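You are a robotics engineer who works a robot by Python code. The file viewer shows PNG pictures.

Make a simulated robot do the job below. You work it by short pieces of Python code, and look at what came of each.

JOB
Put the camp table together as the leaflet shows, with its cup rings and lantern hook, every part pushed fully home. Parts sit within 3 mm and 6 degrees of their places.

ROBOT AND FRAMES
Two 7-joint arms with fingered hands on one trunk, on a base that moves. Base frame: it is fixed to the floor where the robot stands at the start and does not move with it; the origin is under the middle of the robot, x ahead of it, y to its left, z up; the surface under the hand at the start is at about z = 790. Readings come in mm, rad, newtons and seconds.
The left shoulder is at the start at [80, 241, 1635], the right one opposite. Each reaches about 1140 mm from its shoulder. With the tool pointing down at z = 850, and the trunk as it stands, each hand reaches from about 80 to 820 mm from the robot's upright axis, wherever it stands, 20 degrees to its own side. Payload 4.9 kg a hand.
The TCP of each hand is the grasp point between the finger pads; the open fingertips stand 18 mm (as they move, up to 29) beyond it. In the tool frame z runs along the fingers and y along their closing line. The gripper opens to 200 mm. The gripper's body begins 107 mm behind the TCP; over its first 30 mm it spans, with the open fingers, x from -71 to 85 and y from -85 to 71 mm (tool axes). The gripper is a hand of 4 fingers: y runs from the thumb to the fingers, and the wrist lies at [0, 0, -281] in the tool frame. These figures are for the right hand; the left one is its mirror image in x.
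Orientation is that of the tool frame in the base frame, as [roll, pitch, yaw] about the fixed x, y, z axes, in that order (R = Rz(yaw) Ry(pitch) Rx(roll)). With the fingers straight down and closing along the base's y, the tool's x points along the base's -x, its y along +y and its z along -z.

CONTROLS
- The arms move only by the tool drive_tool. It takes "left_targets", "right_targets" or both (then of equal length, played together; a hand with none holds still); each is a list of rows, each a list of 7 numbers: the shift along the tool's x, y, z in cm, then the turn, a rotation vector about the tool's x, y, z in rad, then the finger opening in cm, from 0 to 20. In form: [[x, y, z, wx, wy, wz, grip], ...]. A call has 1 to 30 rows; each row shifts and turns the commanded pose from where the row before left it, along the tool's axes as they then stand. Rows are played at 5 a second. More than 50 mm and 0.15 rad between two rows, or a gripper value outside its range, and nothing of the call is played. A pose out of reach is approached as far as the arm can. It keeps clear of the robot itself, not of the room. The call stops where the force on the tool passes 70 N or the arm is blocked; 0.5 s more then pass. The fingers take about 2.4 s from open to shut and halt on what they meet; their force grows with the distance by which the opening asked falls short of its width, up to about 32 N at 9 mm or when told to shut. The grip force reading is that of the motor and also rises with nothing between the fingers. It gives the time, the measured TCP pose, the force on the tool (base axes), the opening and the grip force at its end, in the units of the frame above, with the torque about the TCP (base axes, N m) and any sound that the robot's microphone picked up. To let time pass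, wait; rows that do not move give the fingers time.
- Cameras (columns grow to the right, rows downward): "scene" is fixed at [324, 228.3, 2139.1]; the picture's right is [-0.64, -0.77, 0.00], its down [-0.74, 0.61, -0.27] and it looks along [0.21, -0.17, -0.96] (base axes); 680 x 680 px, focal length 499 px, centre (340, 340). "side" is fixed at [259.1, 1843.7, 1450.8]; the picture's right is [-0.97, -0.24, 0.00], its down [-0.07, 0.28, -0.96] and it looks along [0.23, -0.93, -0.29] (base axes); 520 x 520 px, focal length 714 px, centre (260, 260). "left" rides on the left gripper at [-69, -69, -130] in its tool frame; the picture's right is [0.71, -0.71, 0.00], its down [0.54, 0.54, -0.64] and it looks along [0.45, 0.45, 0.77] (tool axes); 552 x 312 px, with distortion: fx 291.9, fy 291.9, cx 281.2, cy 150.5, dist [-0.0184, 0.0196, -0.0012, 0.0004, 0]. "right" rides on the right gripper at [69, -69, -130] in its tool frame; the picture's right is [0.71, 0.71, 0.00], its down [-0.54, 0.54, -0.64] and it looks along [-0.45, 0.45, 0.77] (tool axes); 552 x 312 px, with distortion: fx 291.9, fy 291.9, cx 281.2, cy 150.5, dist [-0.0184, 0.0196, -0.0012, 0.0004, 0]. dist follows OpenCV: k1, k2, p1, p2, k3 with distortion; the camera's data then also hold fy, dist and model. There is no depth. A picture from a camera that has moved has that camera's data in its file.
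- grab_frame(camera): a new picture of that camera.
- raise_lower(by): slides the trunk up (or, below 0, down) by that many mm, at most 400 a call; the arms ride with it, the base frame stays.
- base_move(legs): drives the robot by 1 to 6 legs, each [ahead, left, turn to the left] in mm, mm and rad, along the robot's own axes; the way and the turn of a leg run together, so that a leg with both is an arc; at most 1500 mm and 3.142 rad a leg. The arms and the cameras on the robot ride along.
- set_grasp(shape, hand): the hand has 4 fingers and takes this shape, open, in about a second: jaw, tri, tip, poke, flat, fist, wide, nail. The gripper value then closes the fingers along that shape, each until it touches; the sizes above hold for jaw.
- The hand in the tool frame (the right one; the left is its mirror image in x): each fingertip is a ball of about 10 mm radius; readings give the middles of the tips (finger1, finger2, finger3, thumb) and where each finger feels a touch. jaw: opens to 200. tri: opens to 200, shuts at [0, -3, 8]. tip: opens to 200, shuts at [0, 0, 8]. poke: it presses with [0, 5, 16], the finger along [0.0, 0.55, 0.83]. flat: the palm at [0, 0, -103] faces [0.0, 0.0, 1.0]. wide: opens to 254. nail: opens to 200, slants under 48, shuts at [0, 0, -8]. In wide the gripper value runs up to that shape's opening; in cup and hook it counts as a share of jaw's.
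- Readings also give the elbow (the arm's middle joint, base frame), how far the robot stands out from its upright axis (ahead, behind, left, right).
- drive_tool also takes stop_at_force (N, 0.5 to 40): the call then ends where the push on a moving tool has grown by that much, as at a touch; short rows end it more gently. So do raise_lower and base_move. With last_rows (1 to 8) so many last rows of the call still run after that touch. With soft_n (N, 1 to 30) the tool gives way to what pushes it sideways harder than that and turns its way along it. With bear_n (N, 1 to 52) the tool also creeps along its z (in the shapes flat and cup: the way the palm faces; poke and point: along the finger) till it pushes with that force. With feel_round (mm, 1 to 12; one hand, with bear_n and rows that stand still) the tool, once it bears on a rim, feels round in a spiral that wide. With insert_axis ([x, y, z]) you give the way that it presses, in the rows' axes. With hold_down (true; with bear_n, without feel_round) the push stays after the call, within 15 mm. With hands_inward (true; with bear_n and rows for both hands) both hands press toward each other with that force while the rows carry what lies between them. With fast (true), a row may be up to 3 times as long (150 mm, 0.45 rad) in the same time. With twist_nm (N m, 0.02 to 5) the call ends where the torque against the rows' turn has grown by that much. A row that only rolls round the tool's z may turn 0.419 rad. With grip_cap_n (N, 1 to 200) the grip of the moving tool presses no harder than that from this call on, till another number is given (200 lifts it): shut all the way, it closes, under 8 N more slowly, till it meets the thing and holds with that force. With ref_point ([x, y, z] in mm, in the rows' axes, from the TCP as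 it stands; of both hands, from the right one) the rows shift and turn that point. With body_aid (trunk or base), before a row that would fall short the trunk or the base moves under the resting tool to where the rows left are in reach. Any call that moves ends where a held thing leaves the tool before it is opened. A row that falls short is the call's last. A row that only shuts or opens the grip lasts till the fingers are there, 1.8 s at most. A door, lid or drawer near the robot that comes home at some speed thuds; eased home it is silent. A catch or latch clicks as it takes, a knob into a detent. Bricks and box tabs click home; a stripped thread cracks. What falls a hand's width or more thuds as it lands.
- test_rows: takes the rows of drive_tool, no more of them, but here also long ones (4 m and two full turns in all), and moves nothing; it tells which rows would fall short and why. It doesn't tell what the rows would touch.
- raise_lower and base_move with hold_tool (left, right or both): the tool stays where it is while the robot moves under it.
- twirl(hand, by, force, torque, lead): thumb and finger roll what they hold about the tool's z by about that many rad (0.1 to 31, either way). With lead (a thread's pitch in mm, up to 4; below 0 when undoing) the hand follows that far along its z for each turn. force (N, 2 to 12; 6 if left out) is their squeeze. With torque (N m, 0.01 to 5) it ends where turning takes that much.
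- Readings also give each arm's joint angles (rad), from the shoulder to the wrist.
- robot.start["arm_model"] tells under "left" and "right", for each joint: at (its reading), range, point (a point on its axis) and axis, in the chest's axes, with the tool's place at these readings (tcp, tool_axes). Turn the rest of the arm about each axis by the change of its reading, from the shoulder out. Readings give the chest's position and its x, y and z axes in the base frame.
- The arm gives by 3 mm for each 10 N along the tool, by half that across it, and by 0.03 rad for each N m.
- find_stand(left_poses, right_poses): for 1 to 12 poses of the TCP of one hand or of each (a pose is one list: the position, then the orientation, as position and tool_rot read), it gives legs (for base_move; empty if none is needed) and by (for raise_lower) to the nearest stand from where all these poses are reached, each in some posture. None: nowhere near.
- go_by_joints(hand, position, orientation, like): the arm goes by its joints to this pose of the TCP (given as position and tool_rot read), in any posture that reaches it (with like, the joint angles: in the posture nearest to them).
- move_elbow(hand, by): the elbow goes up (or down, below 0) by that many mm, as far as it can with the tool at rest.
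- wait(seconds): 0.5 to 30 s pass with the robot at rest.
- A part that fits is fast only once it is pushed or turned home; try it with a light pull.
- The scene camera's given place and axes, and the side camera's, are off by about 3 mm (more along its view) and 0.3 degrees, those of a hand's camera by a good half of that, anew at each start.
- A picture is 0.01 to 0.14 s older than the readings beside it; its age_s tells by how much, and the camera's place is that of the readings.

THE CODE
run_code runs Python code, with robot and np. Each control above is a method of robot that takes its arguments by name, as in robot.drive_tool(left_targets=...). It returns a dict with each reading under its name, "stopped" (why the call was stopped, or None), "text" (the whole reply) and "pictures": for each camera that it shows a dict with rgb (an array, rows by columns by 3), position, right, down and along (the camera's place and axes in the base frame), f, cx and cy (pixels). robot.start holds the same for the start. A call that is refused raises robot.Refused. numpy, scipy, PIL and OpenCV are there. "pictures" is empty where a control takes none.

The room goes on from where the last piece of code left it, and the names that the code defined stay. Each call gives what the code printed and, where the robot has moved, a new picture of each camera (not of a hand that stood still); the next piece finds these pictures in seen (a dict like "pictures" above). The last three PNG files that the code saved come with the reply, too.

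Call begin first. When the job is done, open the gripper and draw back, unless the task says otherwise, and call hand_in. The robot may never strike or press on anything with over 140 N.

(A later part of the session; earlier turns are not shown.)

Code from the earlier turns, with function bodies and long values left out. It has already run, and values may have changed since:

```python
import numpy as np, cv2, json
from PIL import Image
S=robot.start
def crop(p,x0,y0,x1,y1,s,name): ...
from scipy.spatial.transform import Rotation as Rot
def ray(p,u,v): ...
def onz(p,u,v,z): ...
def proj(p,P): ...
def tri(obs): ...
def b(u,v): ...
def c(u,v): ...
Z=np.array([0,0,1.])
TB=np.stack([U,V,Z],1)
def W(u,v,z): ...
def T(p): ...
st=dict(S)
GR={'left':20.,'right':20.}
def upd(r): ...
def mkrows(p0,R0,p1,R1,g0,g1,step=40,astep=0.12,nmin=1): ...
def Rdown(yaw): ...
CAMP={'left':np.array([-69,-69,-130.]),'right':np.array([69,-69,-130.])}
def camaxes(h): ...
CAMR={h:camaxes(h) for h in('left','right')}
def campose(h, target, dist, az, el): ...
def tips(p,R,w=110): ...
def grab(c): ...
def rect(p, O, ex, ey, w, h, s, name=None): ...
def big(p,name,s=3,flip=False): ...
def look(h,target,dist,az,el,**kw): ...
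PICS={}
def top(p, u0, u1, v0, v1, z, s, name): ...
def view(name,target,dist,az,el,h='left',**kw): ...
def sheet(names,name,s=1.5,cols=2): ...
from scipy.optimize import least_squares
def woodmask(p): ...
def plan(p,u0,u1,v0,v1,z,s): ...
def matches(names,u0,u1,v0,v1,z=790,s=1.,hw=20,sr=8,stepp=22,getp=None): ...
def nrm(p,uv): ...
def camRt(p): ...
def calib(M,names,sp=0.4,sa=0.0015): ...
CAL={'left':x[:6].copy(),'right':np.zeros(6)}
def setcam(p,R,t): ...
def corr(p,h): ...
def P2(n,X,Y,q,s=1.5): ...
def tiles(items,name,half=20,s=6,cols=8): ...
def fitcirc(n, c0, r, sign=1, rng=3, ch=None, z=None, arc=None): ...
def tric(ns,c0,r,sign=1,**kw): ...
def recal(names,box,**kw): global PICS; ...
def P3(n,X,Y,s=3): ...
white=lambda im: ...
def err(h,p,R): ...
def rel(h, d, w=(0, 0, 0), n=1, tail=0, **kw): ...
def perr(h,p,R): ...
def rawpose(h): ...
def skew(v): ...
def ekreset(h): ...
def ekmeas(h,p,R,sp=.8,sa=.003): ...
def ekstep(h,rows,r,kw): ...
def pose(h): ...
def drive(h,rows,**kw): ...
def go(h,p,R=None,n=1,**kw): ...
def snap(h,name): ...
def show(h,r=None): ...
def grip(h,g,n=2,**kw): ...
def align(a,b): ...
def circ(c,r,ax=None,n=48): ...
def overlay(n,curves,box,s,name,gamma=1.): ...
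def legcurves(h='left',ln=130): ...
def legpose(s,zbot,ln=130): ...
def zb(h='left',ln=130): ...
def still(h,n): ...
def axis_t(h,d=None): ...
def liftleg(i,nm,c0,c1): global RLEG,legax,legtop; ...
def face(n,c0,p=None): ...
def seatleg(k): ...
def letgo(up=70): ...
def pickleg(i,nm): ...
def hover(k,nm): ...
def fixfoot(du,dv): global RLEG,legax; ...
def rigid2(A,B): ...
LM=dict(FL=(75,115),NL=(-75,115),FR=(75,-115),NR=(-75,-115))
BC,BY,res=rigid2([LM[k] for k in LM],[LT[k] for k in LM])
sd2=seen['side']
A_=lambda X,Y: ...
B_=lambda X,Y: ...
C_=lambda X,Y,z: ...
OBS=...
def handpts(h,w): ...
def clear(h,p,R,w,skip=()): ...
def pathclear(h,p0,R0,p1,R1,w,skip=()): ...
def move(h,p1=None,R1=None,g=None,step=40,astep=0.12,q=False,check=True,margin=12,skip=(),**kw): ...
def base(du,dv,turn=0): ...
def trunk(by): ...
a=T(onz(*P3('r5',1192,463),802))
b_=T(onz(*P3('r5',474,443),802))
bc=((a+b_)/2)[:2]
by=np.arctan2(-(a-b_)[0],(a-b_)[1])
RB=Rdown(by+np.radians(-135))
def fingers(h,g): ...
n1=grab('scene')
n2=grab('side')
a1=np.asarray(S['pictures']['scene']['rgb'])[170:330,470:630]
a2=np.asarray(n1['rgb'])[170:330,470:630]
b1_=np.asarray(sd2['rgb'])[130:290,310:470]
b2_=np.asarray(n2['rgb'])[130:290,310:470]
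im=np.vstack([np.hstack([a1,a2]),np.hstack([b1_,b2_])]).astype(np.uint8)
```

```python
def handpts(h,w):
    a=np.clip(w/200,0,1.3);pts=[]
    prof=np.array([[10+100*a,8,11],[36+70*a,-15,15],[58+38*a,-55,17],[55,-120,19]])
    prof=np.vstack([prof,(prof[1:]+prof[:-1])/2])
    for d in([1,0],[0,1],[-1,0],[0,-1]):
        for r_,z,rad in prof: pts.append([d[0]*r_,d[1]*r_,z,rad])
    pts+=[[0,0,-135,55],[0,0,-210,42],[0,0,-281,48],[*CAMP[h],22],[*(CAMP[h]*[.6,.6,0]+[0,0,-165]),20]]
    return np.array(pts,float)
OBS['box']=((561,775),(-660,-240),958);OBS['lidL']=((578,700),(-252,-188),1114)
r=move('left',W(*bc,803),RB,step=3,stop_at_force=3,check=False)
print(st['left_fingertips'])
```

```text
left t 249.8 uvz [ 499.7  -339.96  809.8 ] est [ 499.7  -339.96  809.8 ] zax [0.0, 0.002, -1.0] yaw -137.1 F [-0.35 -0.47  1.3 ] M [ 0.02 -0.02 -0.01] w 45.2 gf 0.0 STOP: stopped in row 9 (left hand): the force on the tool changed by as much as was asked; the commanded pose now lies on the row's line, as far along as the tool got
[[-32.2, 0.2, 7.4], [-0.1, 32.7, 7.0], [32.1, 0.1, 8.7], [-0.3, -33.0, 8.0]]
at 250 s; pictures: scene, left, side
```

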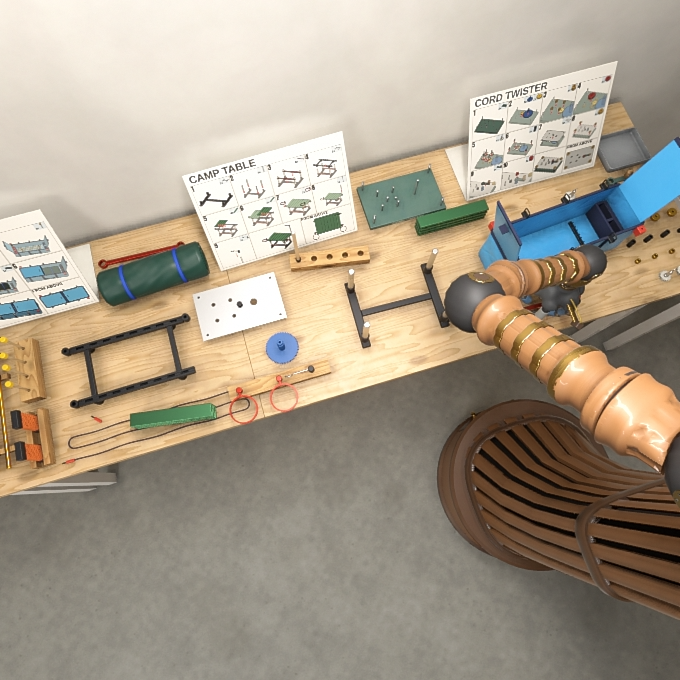

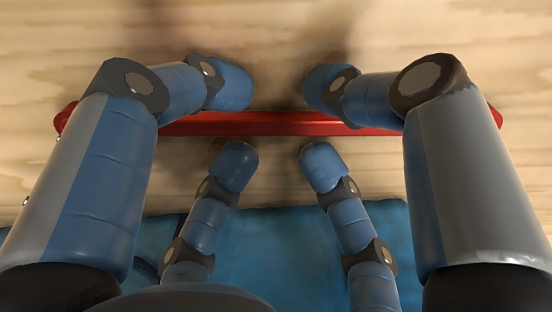

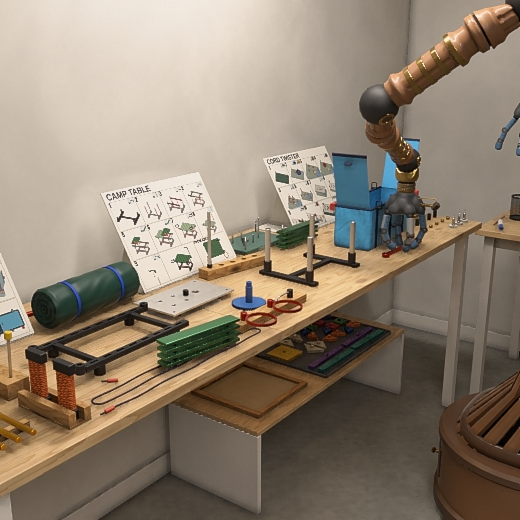

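```python
r=grip('left',0,4,grip_cap_n=15,bear_n=3)
snap('left','r7')
p,R=pose('left');move('left',p+Z*15,RB,step=5,check=False)
snap('left','r8');sheet(['r7','r8'],'a.png',s=2.5,cols=1)
```

```text
left t 253.2 uvz [ 499.87 -340.1   807.5 ] est [ 499.87 -340.1   807.5 ] zax [-0.001, 0.003, -1.0] yaw -137.0 F [-0.1  0.5  4.1] M [ 0.05  0.03 -0.02] w 20.1 gf 14.5  
     > left_mean force: [0.71, 0.75, 3.66]
     > left_touch: [[-10.7, 1.4, 6.1], [-1.9, 11.2, 6.3], [11.6, -2.2, 6.4], [4.1, -12.0, 8.0]]
     tips [[-14.5, -2.8, 6.2], [2.0, 16.3, 6.7], [16.3, 2.9, 5.6], [0.7, -16.6, 5.6]]
left t 254.3 uvz [ 500.03 -340.47  821.5 ] est [ 500.  -340.4  821.7] zax [-0.001, 0.001, -1.0] yaw -136.8 F [-0.59  0.62 -0.8 ] M [-0.01  0.01 -0.03] w 19.9 gf 15.4  
     > left_touch: [[-10.5, 3.7, 6.1], [-2.7, 10.7, 6.2], [12.5, -2.5, 5.3], [5.2, -11.7, 5.4]]
at 254 s; pictures: scene, left, side, a.png
```

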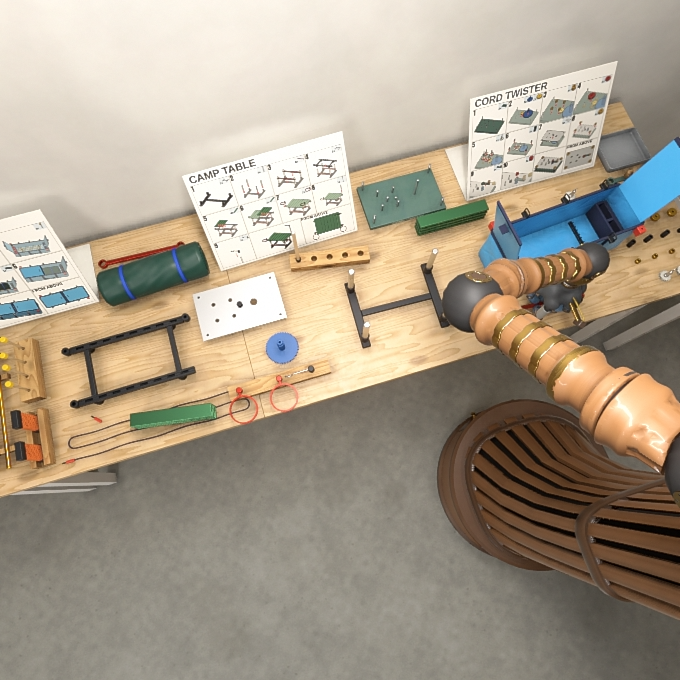

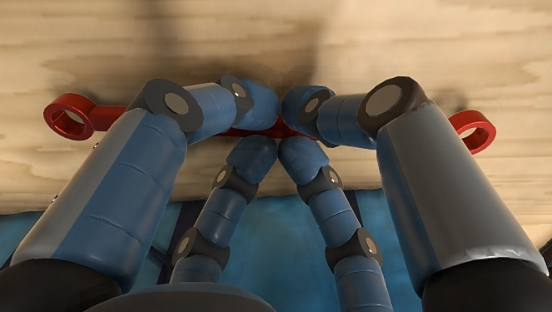

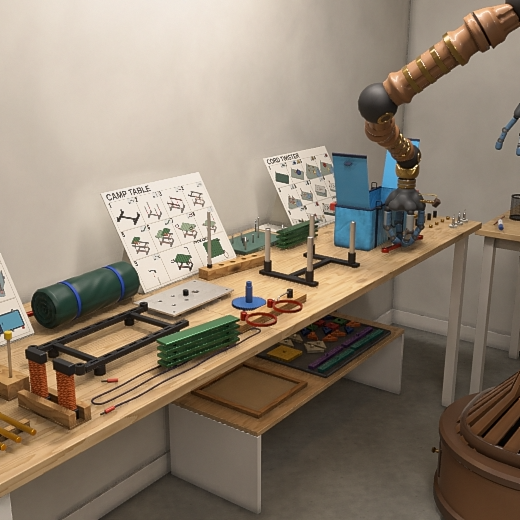

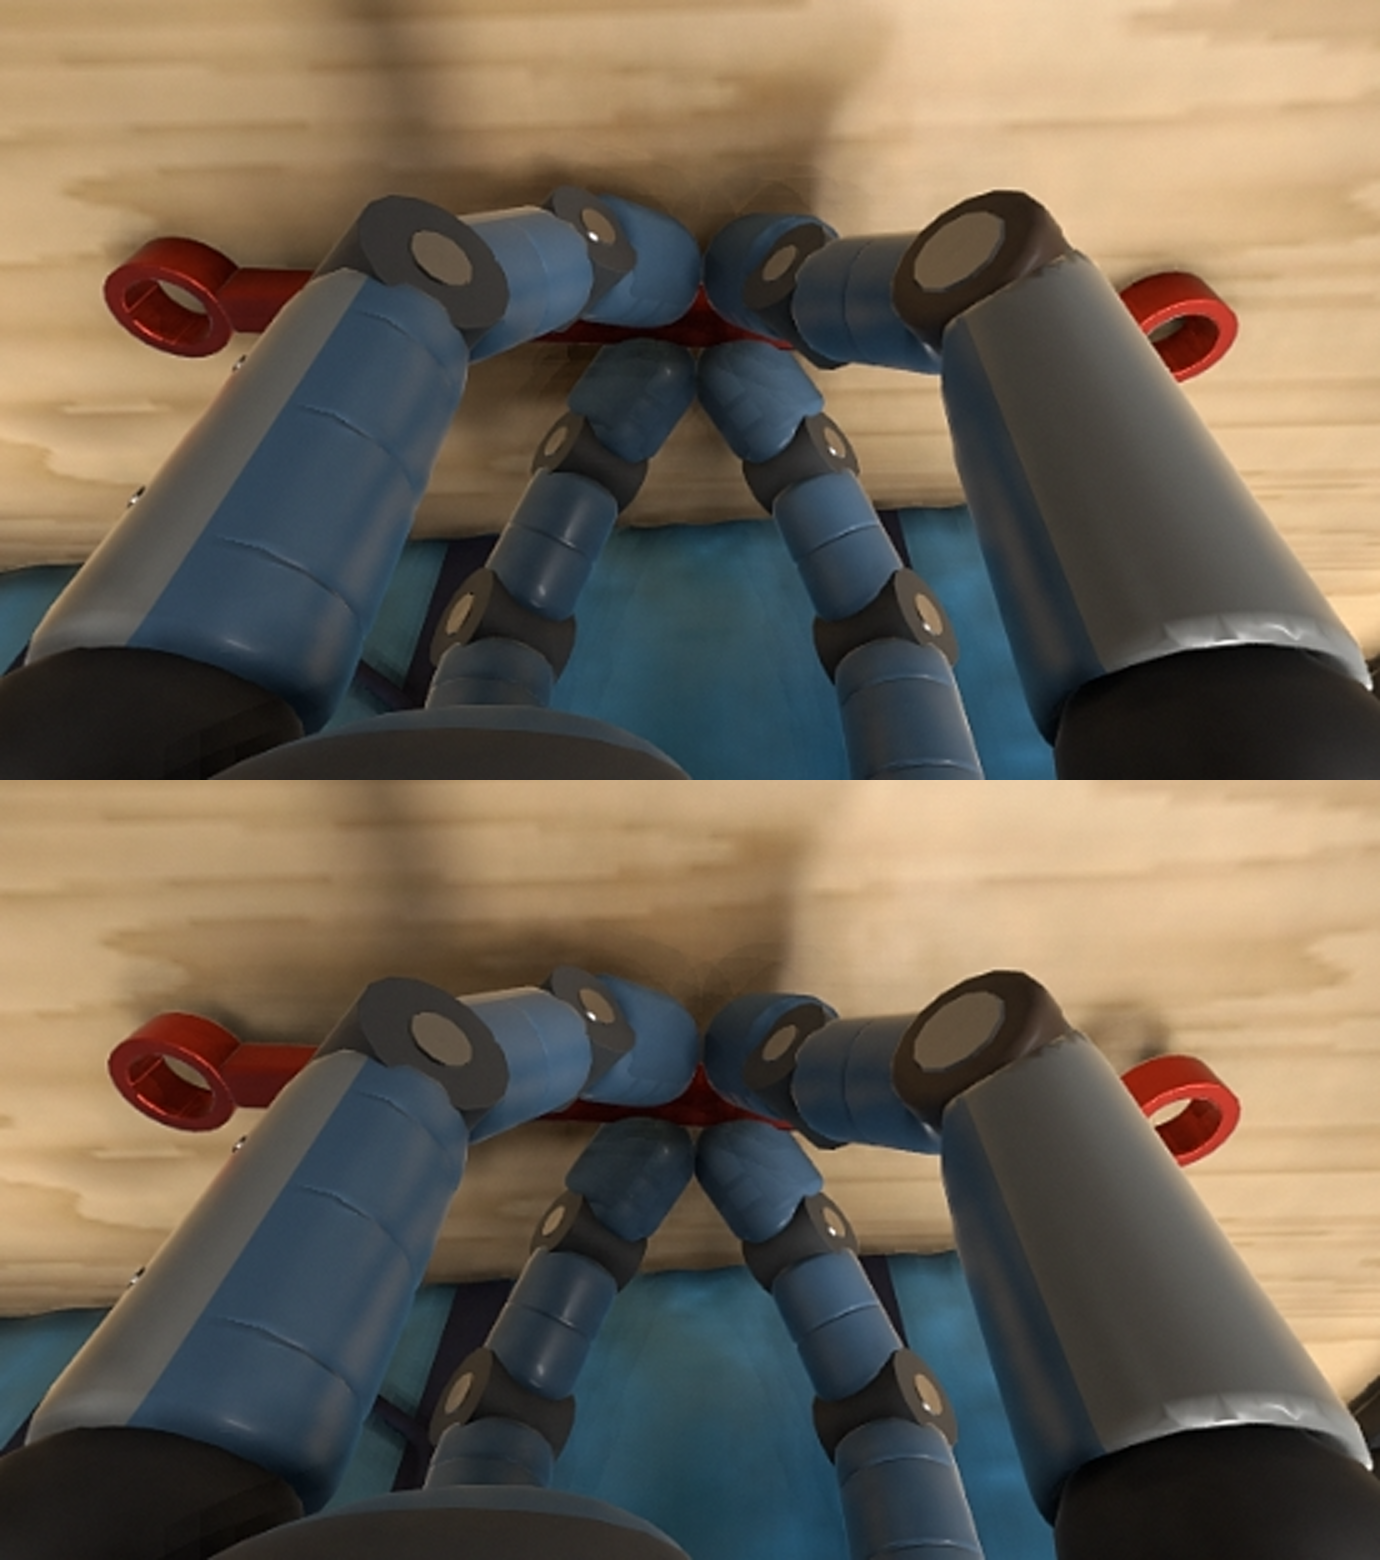

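```python
def polysd(P,X):
    H=cv2.convexHull(P.astype(np.float32),returnPoints=False)[:,0];H=P[H]
    E=np.roll(H,-1,0)-H;ln=np.linalg.norm(E,axis=1);k=ln>1e-6;H=H[k];E=E[k]/ln[k,None]
    N=np.stack([E[:,1],-E[:,0]],1)
    if ((H.mean(0)-H)*N).sum()>0: N=-N
    return (X@N.T-(H*N).sum(1)).max(1)
def ring(x,y,z,r,n=32):
    t=np.linspace(0,2*np.pi,n,endpoint=False);return np.stack([x+r*np.cos(t),y+r*np.sin(t),np.full(n,float(z))],1)
def cyl(x,y,z0,z1,r,ri=None): return (np.vstack([ring(x,y,z0,r),ring(x,y,z1,r)]),[] if ri is None else [(ring(x,y,z0,ri),ring(x,y,z1,ri))])
def box(x0,x1,y0,y1,z0,z1): return (np.array([[x,y,z] for x in(x0,x1) for y in(y0,y1) for z in(z0,z1)],float),[])
def modelsd(model,p,t,R,X):
    out=[]
    for pts,holes in model:
        d=polysd(proj(p,pts@R.T+t),X)
        for c1,c2 in holes: d=np.maximum(d,-np.maximum(polysd(proj(p,c1@R.T+t),X),polysd(proj(p,c2@R.T+t),X)))
        out.append(d)
    return np.min(out,0)
def edges(p,kind,roi=None):
    a=cv2.resize(np.asarray(p['rgb']).astype(np.float32),None,fx=4,fy=4,interpolation=cv2.INTER_CUBIC).clip(0,255)
    r,g,b_=a[...,0],a[...,1],a[...,2]
    wood=(r>70)&(r-b_>.2*r)&(g>.66*r)&(g<.95*r)
    if kind=='red': m=(g<.5*r)&(b_<.5*r)&(r>35);val=g
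    if kind=='green': m=(g>1.12*r)&(g>1.1*b_)&(g>20);val=r
    if kind=='dark': m=(a.max(2)<105)&(r-b_<14)&(b_-r<16);val=r
    m=cv2.morphologyEx(m.astype(np.uint8),cv2.MORPH_OPEN,np.ones((5,5),np.uint8))
    sm=cv2.GaussianBlur(m.astype(np.float32),(0,0),3);gy,gx=np.gradient(sm)
    cs,_=cv2.findContours(m,cv2.RETR_LIST,cv2.CHAIN_APPROX_NONE)
    if not cs: return np.zeros((0,2))
    C=np.vstack([c_[::3,0] for c_ in cs]).astype(float);n=-np.stack([gx[C[:,1].astype(int),C[:,0].astype(int)],gy[C[:,1].astype(int),C[:,0].astype(int)]],1);n/=np.linalg.norm(n,axis=1)[:,None]+1e-9
    from scipy.ndimage import map_coordinates as mc
    ts=np.arange(-8,10.);Q=C[:,None]+ts[None,:,None]*n[:,None]
    prof=mc(val,[Q[...,1],Q[...,0]],order=1);o=C+10*n
    ok=(mc(wood.astype(np.float32),[o[:,1],o[:,0]],order=1)>.9)&(prof[:,-1]-prof[:,0]>25)
    dp=np.diff(prof,axis=1).clip(0)**2;off=(dp*(ts[:-1]+.5)).sum(1)/(dp.sum(1)+1e-9)
    X=((C+off[:,None]*n)[ok]+.5)/4-.5
    return X
def fitmodel(model,ps,kind,t0,R0,sig,gate=8,name=None,s=3,ret=False):
    # sig: prior widths of shift (mm) and turn (rad) in the model's own axes
    ps=[PICS[p] if isinstance(p,str) else p for p in ps];sig=np.array(sig,float)
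    E=[edges(p,kind) for p in ps];x=np.zeros(6)
    f=lambda x:(t0+R0@(x[:3]*sig[:3]),R0@Rot.from_rotvec(x[3:]*sig[3:]).as_matrix())
    for g_ in(gate,gate/2,2,1.5):
        XS=[e[abs(modelsd(model,p,*f(x),e))<g_] if len(e) else e for p,e in zip(ps,E)]
        o=least_squares(lambda x:np.r_[np.concatenate([modelsd(model,p,*f(x),X) for p,X in zip(ps,XS) if len(X)])/1.2,x],x,loss='soft_l1',f_scale=.6,diff_step=None,x_scale=1.);x=o.x
    t,R=f(x);n=sum(map(len,XS))
    print('fit n',n,'rms %.2f'%(np.sqrt(np.mean(o.fun[:n]**2))*1.2),'d',x[:3]*sig[:3],'deg',np.degrees(x[3:]*sig[3:]),'sd',np.sqrt(np.diag(np.linalg.pinv(o.jac.T@o.jac)))*sig*[1,1,1,57,57,57])
    if name:
        ims=[]
        for p,X in zip(ps,XS):
            im=drawmodel(p,[(model,t,R)],s)
            for q in X[::2]: cv2.circle(im,tuple(np.round((q+.5)*s-.5).astype(int)),1,(255,255,0),-1)
            ims.append(im)
        Image.fromarray(np.vstack(ims)).save(name)
    return t,R
def drawmodel(p,items,s=3,name=None,box_=None,gamma=1.):
    cur=[]
    p=PICS[p] if isinstance(p,str) else p
    x0,y0,x1,y1=box_ or (0,0,p['rgb'].shape[1],p['rgb'].shape[0])
    im=overlay(p,[],(x0,y0,x1,y1),s,None,gamma);cols=[(0,255,0),(0,255,255),(255,0,255),(255,0,0)]
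    for i,(model,t,R) in enumerate(items):
        for pts,holes in model:
            for k,c_ in enumerate([pts]+[h for hh in holes for h in hh]):
                if ((c_@R.T+t-p['position'])@p['along']).min()<20: continue
                q=((proj(p,c_@R.T+t)-[x0,y0]+.5)*s-.5).astype(np.float32)
                cv2.polylines(im,[np.round(cv2.convexHull(q)[:,0]*16).astype(np.int32)],True,cols[i%4],1,cv2.LINE_AA,4)
    if name: Image.fromarray(im).save(name)
    return im
def Rz(a): return TB@Rot.from_rotvec([0,0,a]).as_matrix()
BRACE=[cyl(0,115,-6,6,12.4,8.6),cyl(0,-115,-6,6,12.4,8.6),box(-5,5,-104,104,-5.6,5.6)]
t5,R5=fitmodel(BRACE,['r5'],'red',W(*bc,796),Rz(by),[5,5,.3,.005,.002,.05])
t7,R7=fitmodel(BRACE,['r7'],'red',W(*bc,796),Rz(by-.025),[5,5,.5,.05,.002,.05],name='a.png')
def inhand(h,t,R): 
    p,Rt=pose(h);return Rt.T@(t-p),Rt.T@R
def inworld(h,o): 
    p,Rt=pose(h);return p+Rt@o[0],Rt@o[1]
HB=(PICS['r7']['R'].T@(t7-PICS['r7']['tcp']),PICS['r7']['R'].T@R7);print(HB[0])
move('left',W(470,bc[1],826),RB,step=10,check=False,q=True)
move('left',W(470,bc[1],900),RB,step=15,check=False)
snap('left','r9')
t9,R9=fitmodel(BRACE,['r9'],'red',*inworld('left',HB),[1,.5,1,.05,.1,.05],name='b.png')
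```

```text
fit n 739 rms 0.26 d [ 0.69 -0.04  0.5 ] deg [ 0.01  0.04 -0.01] sd [0.19 0.31 0.29 0.26 0.14 0.17]
fit n 392 rms 0.28 d [ 0.44 -1.41 -0.43] deg [-0.5  -0.05 -1.13] sd [0.07 0.37 0.08 0.2  0.16 0.13]
[-1.91  1.75 11.93]
left t 257.2 uvz [ 470.49 -339.82  900.7 ] est [ 470.18 -340.78  900.23] zax [-0.0, 0.0, -1.0] yaw -136.9 F [ 0.37  0.15 -0.1 ] M [0.03 0.   0.01] w 19.4 gf 14.7  
     > left_touch: [[-11.0, 3.3, 5.9], [-3.1, 11.1, 5.5], [11.1, -1.9, 5.9], [3.9, -11.3, 6.2]]
fit n 464 rms 0.26 d [-0.24 -0.09  0.48] deg [ 0.78 -1.21 -0.9 ] sd [0.07 0.3  0.07 0.16 0.48 0.11]
at 257 s; pictures: scene, left, side, a.png, b.png
```

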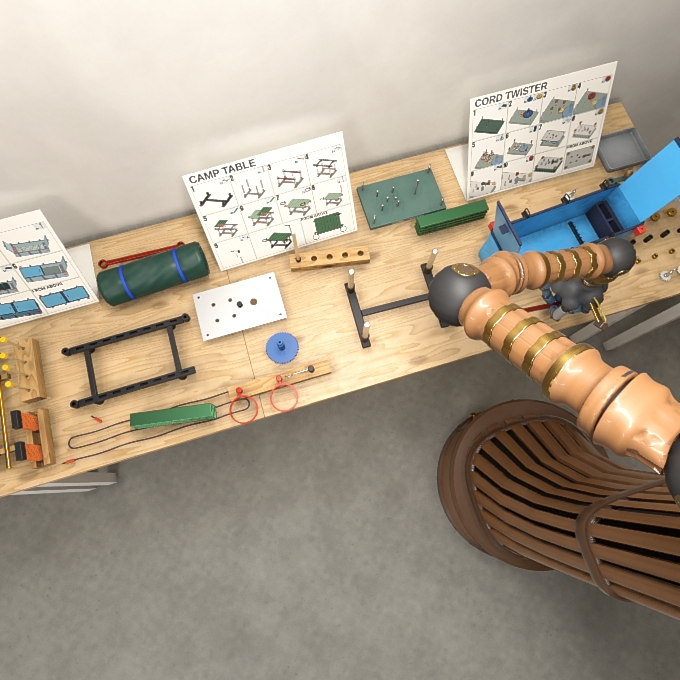

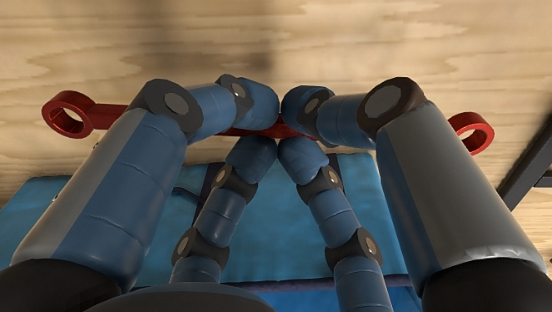

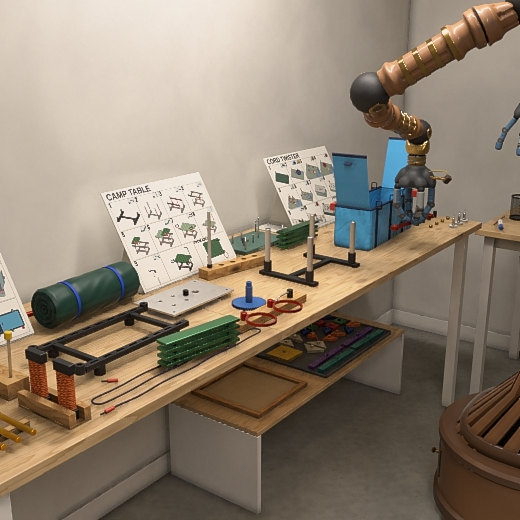

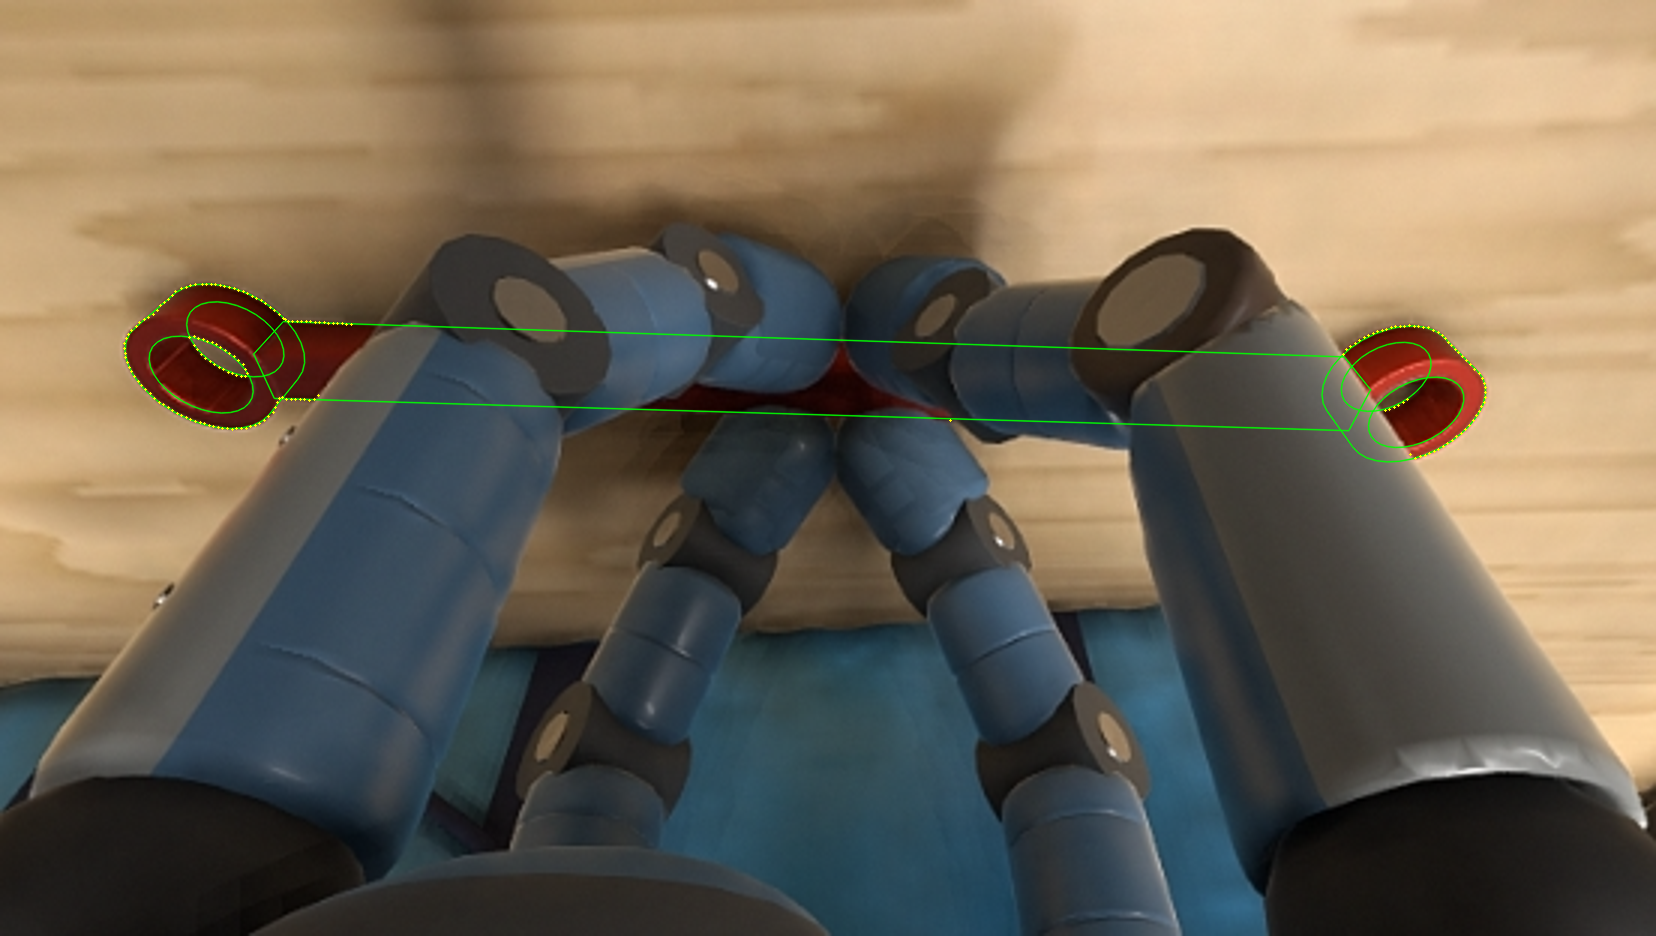

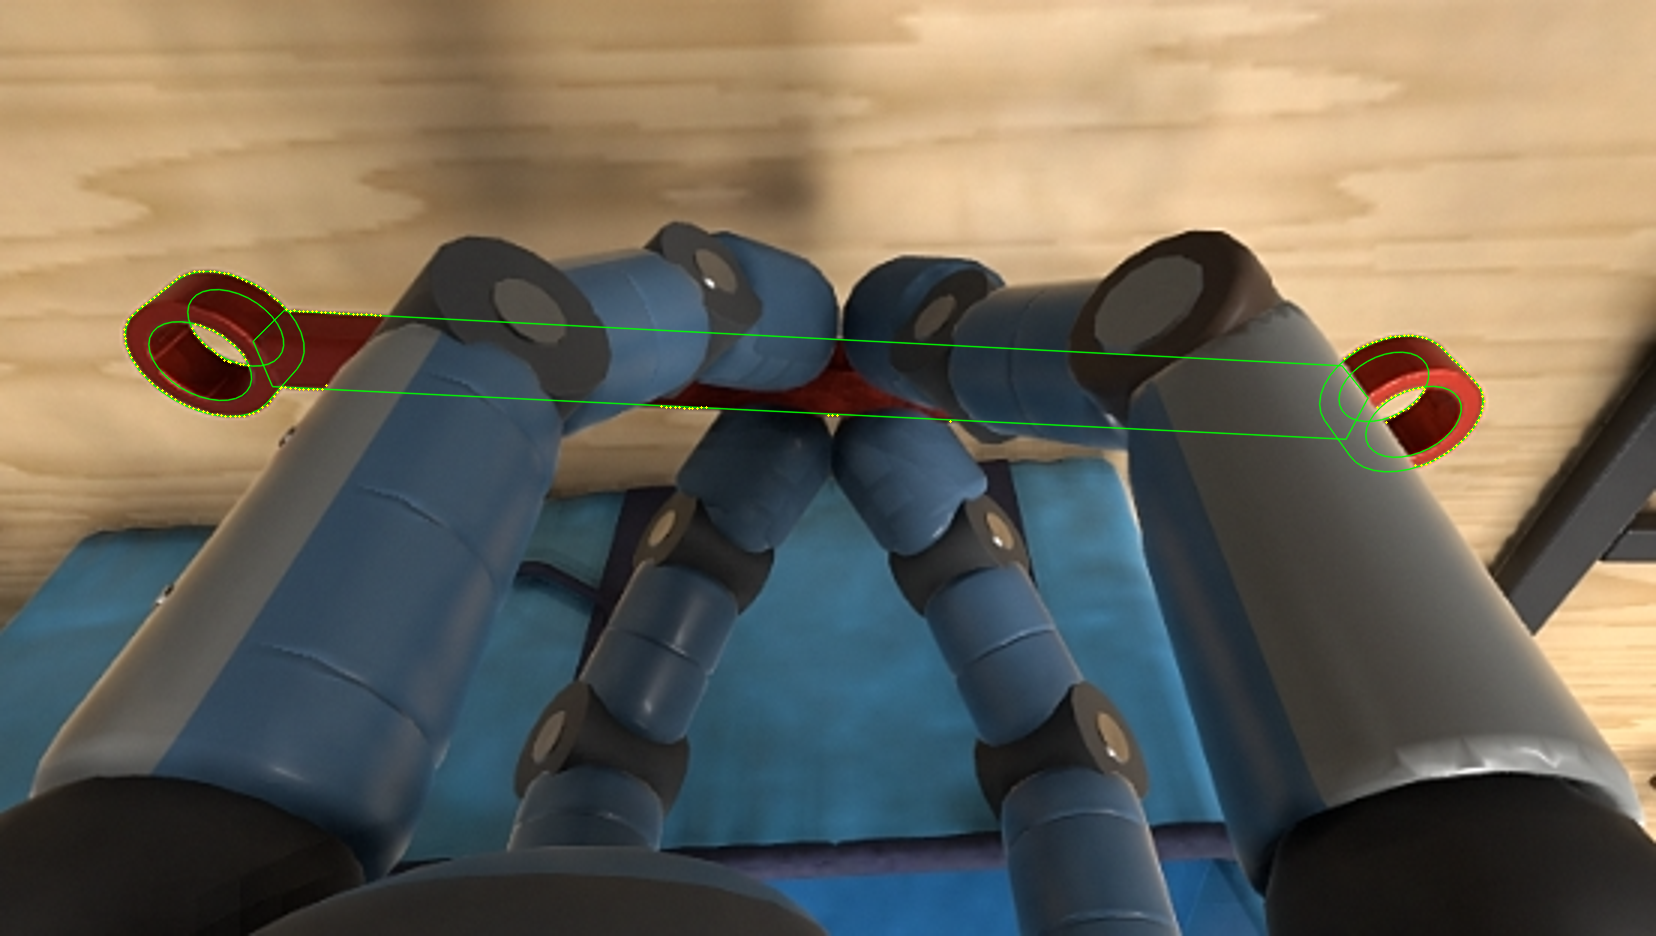

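```python
def toolcam(p,h):
    c_=CAL[h];return setcam(p,CAMR[h]@Rot.from_rotvec(c_[3:]/1000).as_matrix(),CAMP[h]+CAMR[h]@c_[:3])
def fithand(h,model,n,kind,o,sig,**kw): return fitmodel(model,[toolcam(PICS[n],h)],kind,o[0],o[1],sig,**kw)
def toolfor(o,t,R):
    Rt=R@o[1].T;return t-Rt@o[0],Rt
HB=fithand('left',BRACE,'r7','red',HB,[1,1,1,.004,.01,.05])
HB=fithand('left',BRACE,'r9','red',HB,[1,.5,1,.05,.05,.05])
def bpt(a,b,z): return W(BC[0],BC[1],z)+Rz(BY)@np.array([a,b,0.])
move('left',W(465,-330,995),RB,step=20,check=False,q=True)
move('left',W(475,45,995),RB,step=25,q=True)
go('left',*toolfor(HB,bpt(-75,0,975),Rz(BY)),step=20)
snap('left','r10')
HB=fithand('left',BRACE,'r10','red',HB,[1,.5,1,.05,.05,.05])
def legsmodel(): return [cyl(a,b,835,934,8) for a,b in LM.values()]+[cyl(a,b,802,835,12) for a,b in LM.values()]
LEGS=legsmodel()
drawmodel('r10',[(BRACE,*inworld('left',HB)),(LEGS,bpt(0,0,0),Rz(BY))],3,'a.png');
```

```text
fit n 392 rms 0.25 d [0.61 0.31 0.64] deg [ 0.01 -0.71 -0.1 ] sd [0.07 0.27 0.08 0.15 0.52 0.1 ]
fit n 464 rms 0.26 d [-0.05 -0.26 -0.28] deg [ 0.68 -0.48 -0.84] sd [0.07 0.32 0.08 0.18 0.47 0.12]
left t 264.6 uvz [544.51  52.71 985.7 ] est [544.96  50.64 986.28] zax [-0.023, -0.001, -1.0] yaw -133.6 F [-0.24 -0.21 -0.8 ] M [0.02 0.01 0.03] w 19.4 gf 15.0  
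     > left_touch: [[-10.4, 3.7, 6.0], [-2.9, 10.9, 6.5], [11.6, -1.0, 6.8], [3.4, -11.3, 5.7]]
fit n 410 rms 0.25 d [ 0.11 -0.03 -0.04] deg [ 0.19  0.15 -0.1 ] sd [0.08 0.31 0.09 0.18 0.49 0.12]
at 265 s; pictures: scene, left, side, a.png
```

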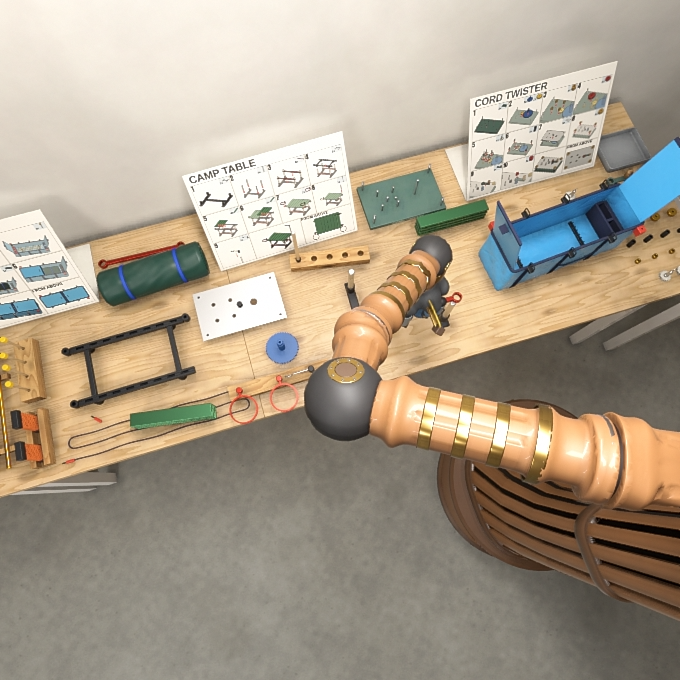

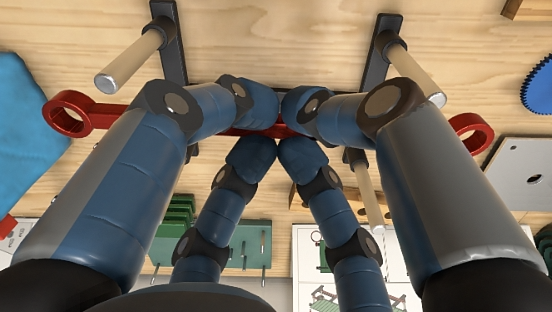

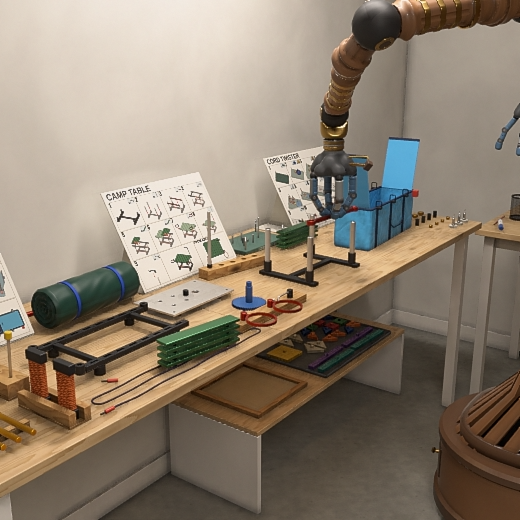

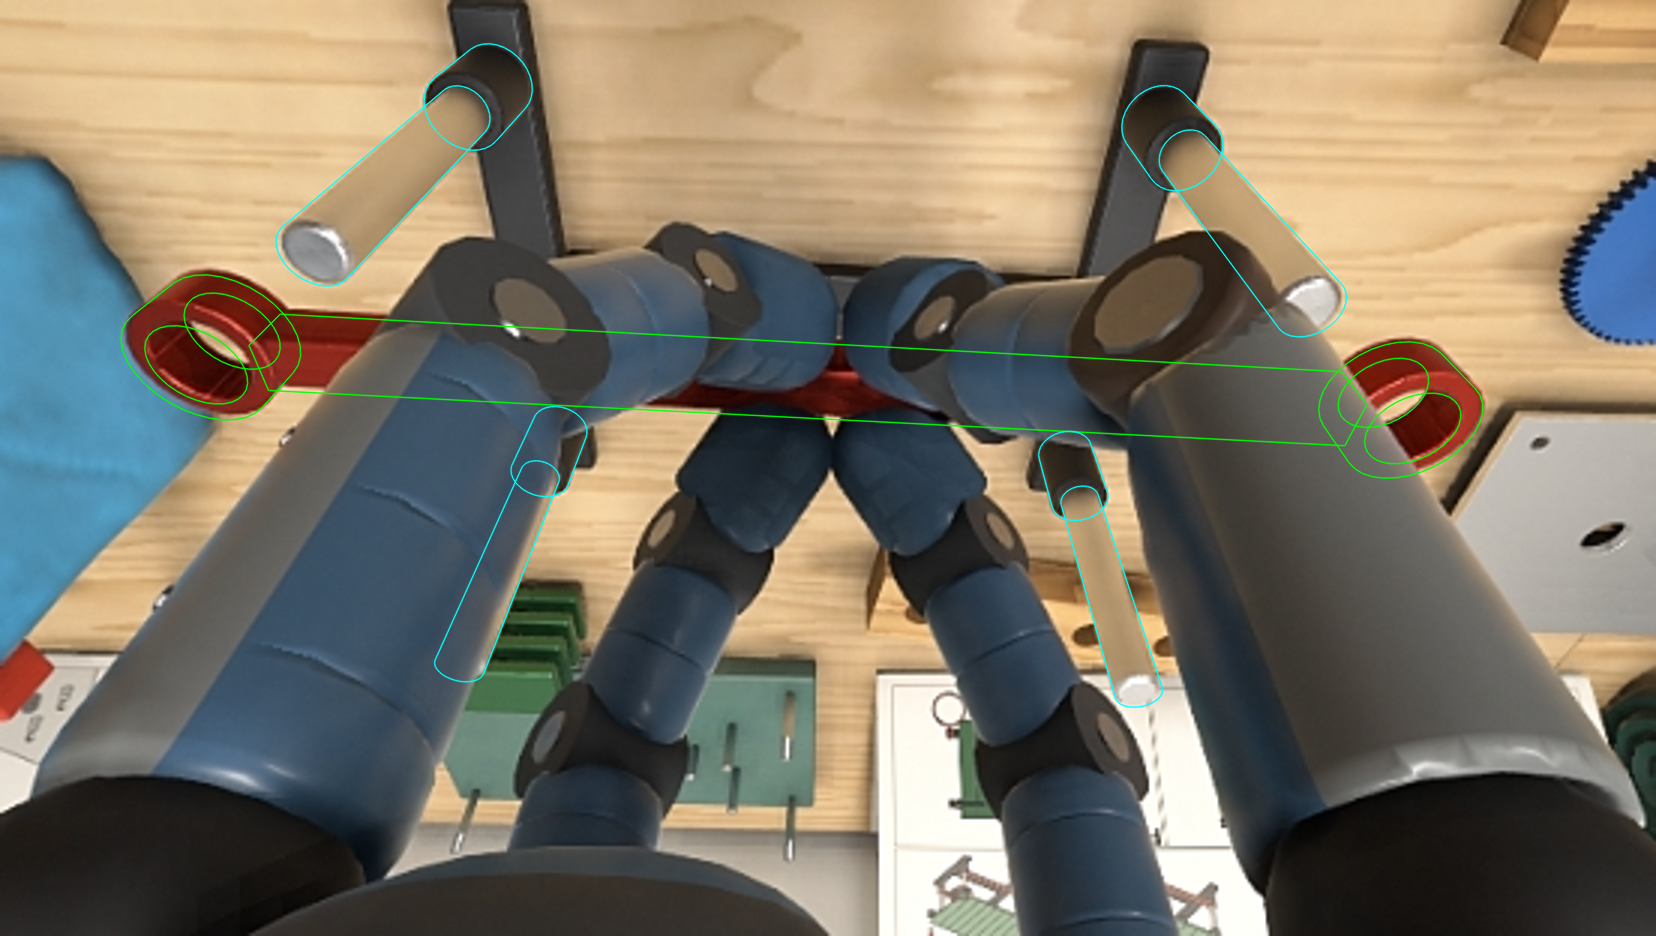

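```python
def relcam(n,h):
    # the picture with its camera placed by the filtered tool pose
    p,R=pose(h);Rc,tc=camRt(toolcam(PICS[n],h));return setcam(PICS[n],R@Rc,p+R@tc)
def eyes(n,name='a.png'):
    q=relcam(n,'left');it=[(BRACE,*inworld('left',HB)),(LEGS,bpt(0,0,0),Rz(BY))]
    Image.fromarray(np.vstack([np.hstack([drawmodel(q,i,8,None,(30,60,130,150),.8),drawmodel(q,i,8,None,(410,80,510,170),.8)]) for i in(it,[])])).save(name)
go('left',*toolfor(HB,bpt(-75,0,956),Rz(BY)),step=10)
go('left',*toolfor(HB,bpt(-75,0,945),Rz(BY)),step=6)
snap('left','r11');eyes('r11')
```

```text
left t 265.5 uvz [544.43  50.3  967.1 ] est [544.89  50.17 967.48] zax [-0.021, -0.004, -1.0] yaw -133.5 F [-0.68  0.58 -1.2 ] M [0.05 0.02 0.02] w 19.4 gf 14.8  
     > left_touch: [[-11.5, 2.4, 6.6], [-3.3, 10.3, 6.2], [12.2, -0.7, 5.6], [3.8, -11.1, 6.4]]
left t 267.4 uvz [546.29  50.53 955.5 ] est [544.93  50.15 956.6 ] zax [-0.021, -0.004, -1.0] yaw -133.4 F [ 0.95 -1.23 -1.2 ] M [0.02 0.01 0.  ] w 19.4 gf 14.9  
     > left_touch: [[-11.6, 3.1, 6.2], [-2.8, 11.7, 5.7], [11.9, -0.6, 5.9], [4.1, -10.7, 5.9]]
at 267 s; pictures: scene, left, side, a.png
```

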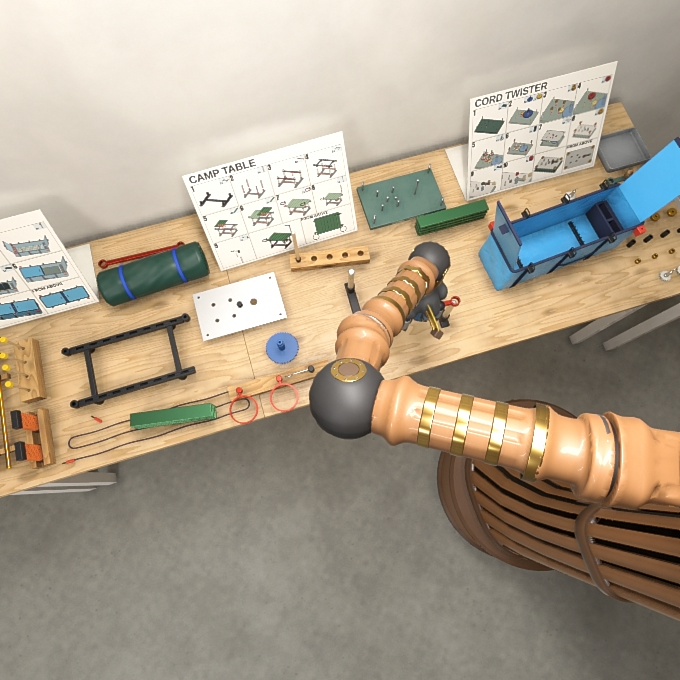

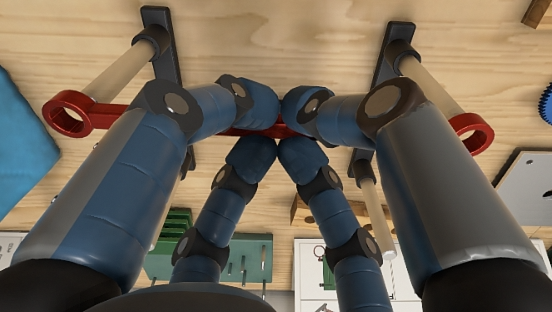

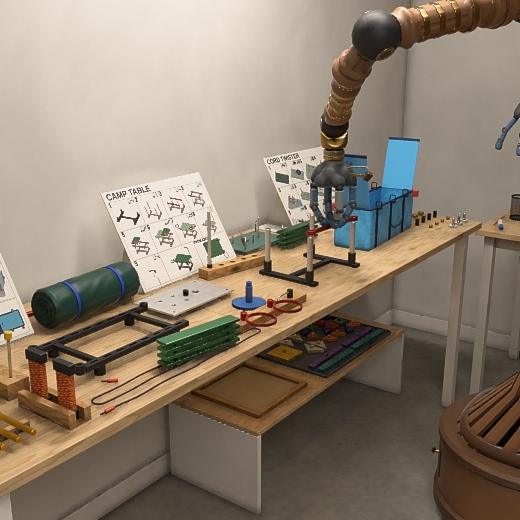

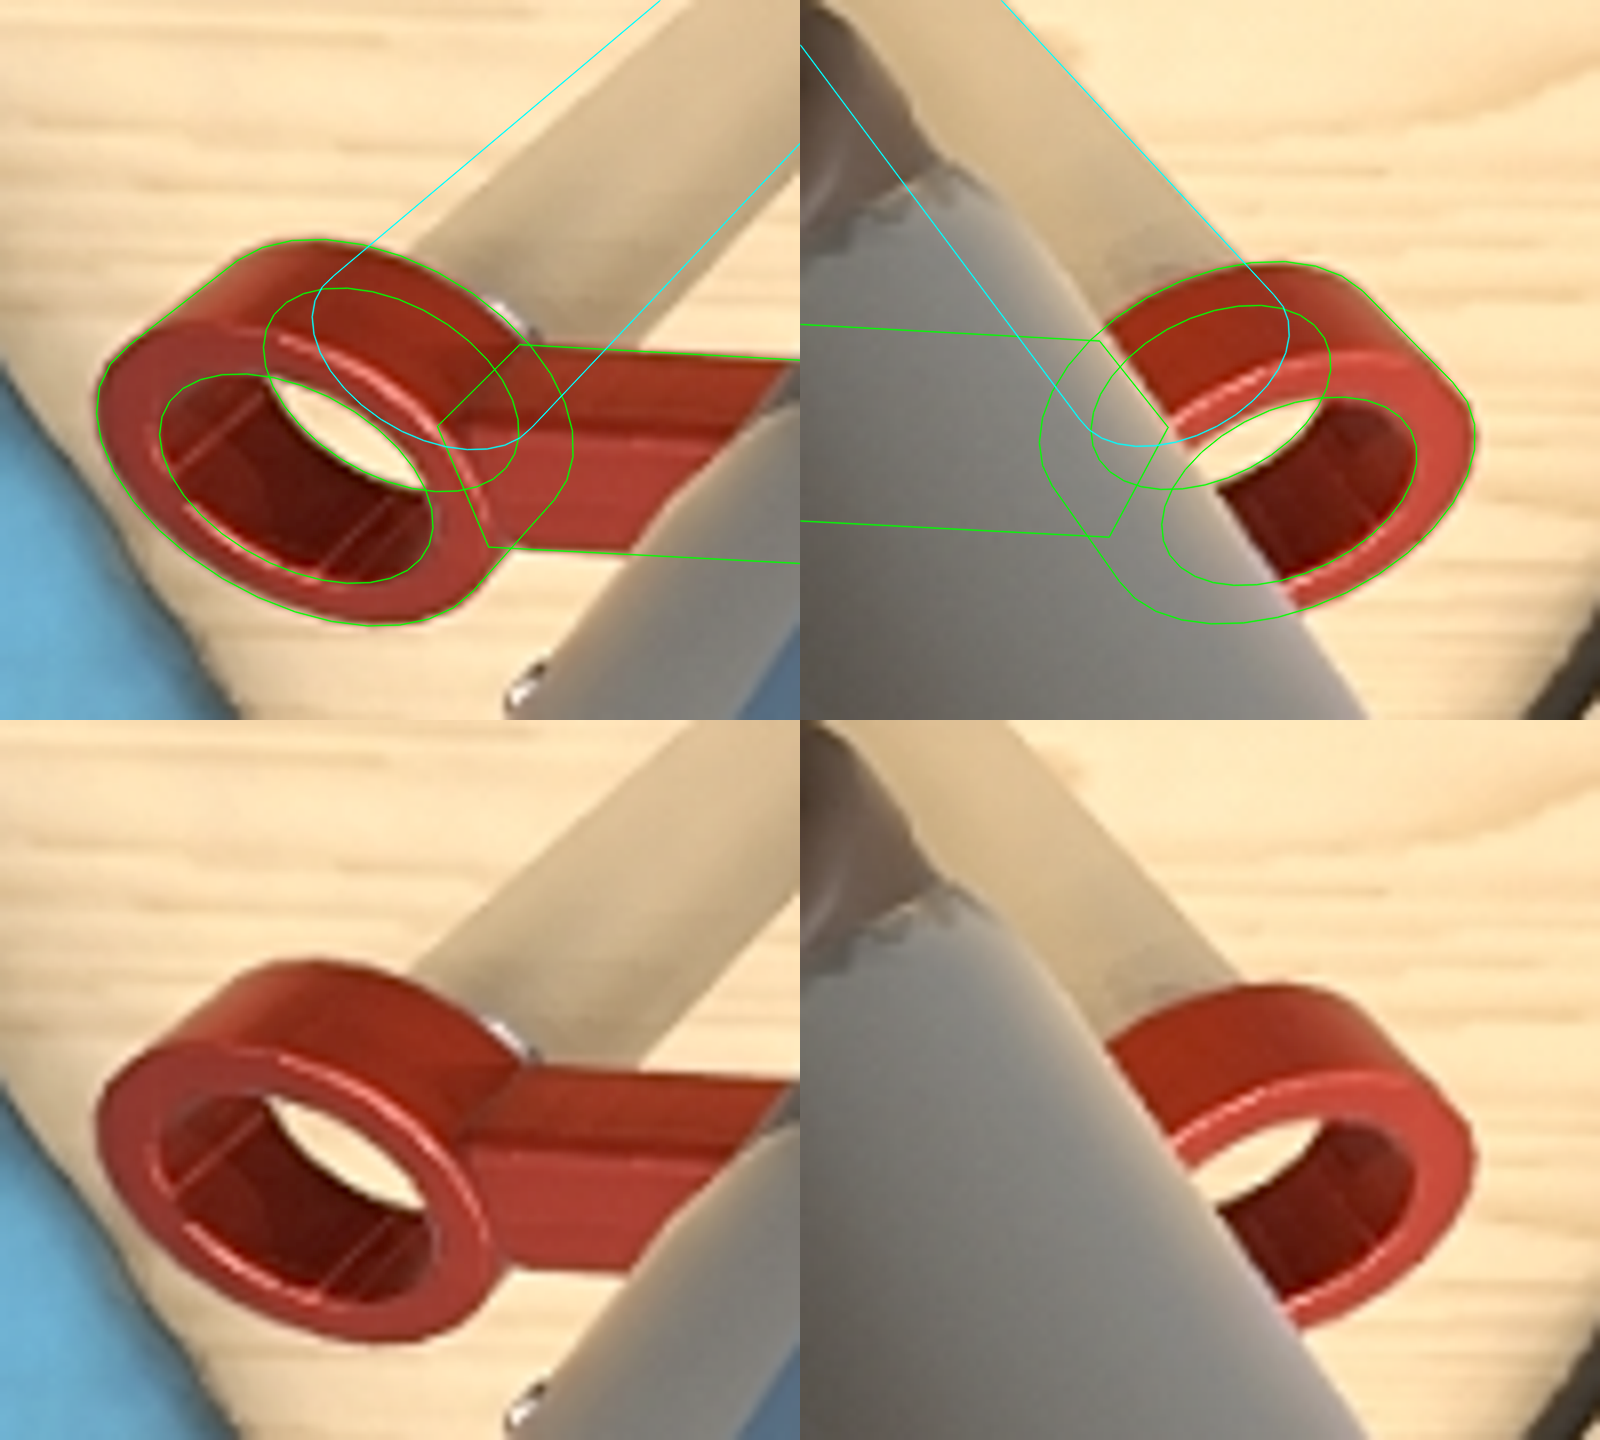

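```python
BC=BC+np.array([.8,.6]);BY+=np.radians(.15)
go('left',*toolfor(HB,bpt(-75,0,942),Rz(BY)),step=3,n=0)
snap('left','r12');eyes('r12','b.png')
r=move('left',*toolfor(HB,bpt(-75,0,936),Rz(BY)),step=2,stop_at_force=3)
snap('left','r13');eyes('r13')
```

```text
left t 268.4 uvz [544.21  51.61 952.4 ] est [545.44  50.73 953.41] zax [-0.021, -0.004, -1.0] yaw -133.3 F [-0.84  0.19 -0.6 ] M [ 0.    0.   -0.03] w 19.4 gf 15.1  
     > left_touch: [[-11.3, 2.9, 5.8], [-3.4, 11.3, 6.5], [11.8, -0.7, 6.0], [3.6, -10.9, 6.1]]
left t 270.3 uvz [547.02  50.84 947.7 ] est [545.82  50.58 947.6 ] zax [-0.021, -0.004, -1.0] yaw -133.3 F [0.04 1.97 1.7 ] M [-0.06  0.04 -0.02] w 19.5 gf 15.2  
     > left_touch: [[-11.0, 1.9, 6.1], [-3.0, 10.7, 5.9], [11.9, -2.2, 5.2], [4.5, -11.3, 5.5]]
at 270 s; pictures: scene, left, side, b.png, a.png
```

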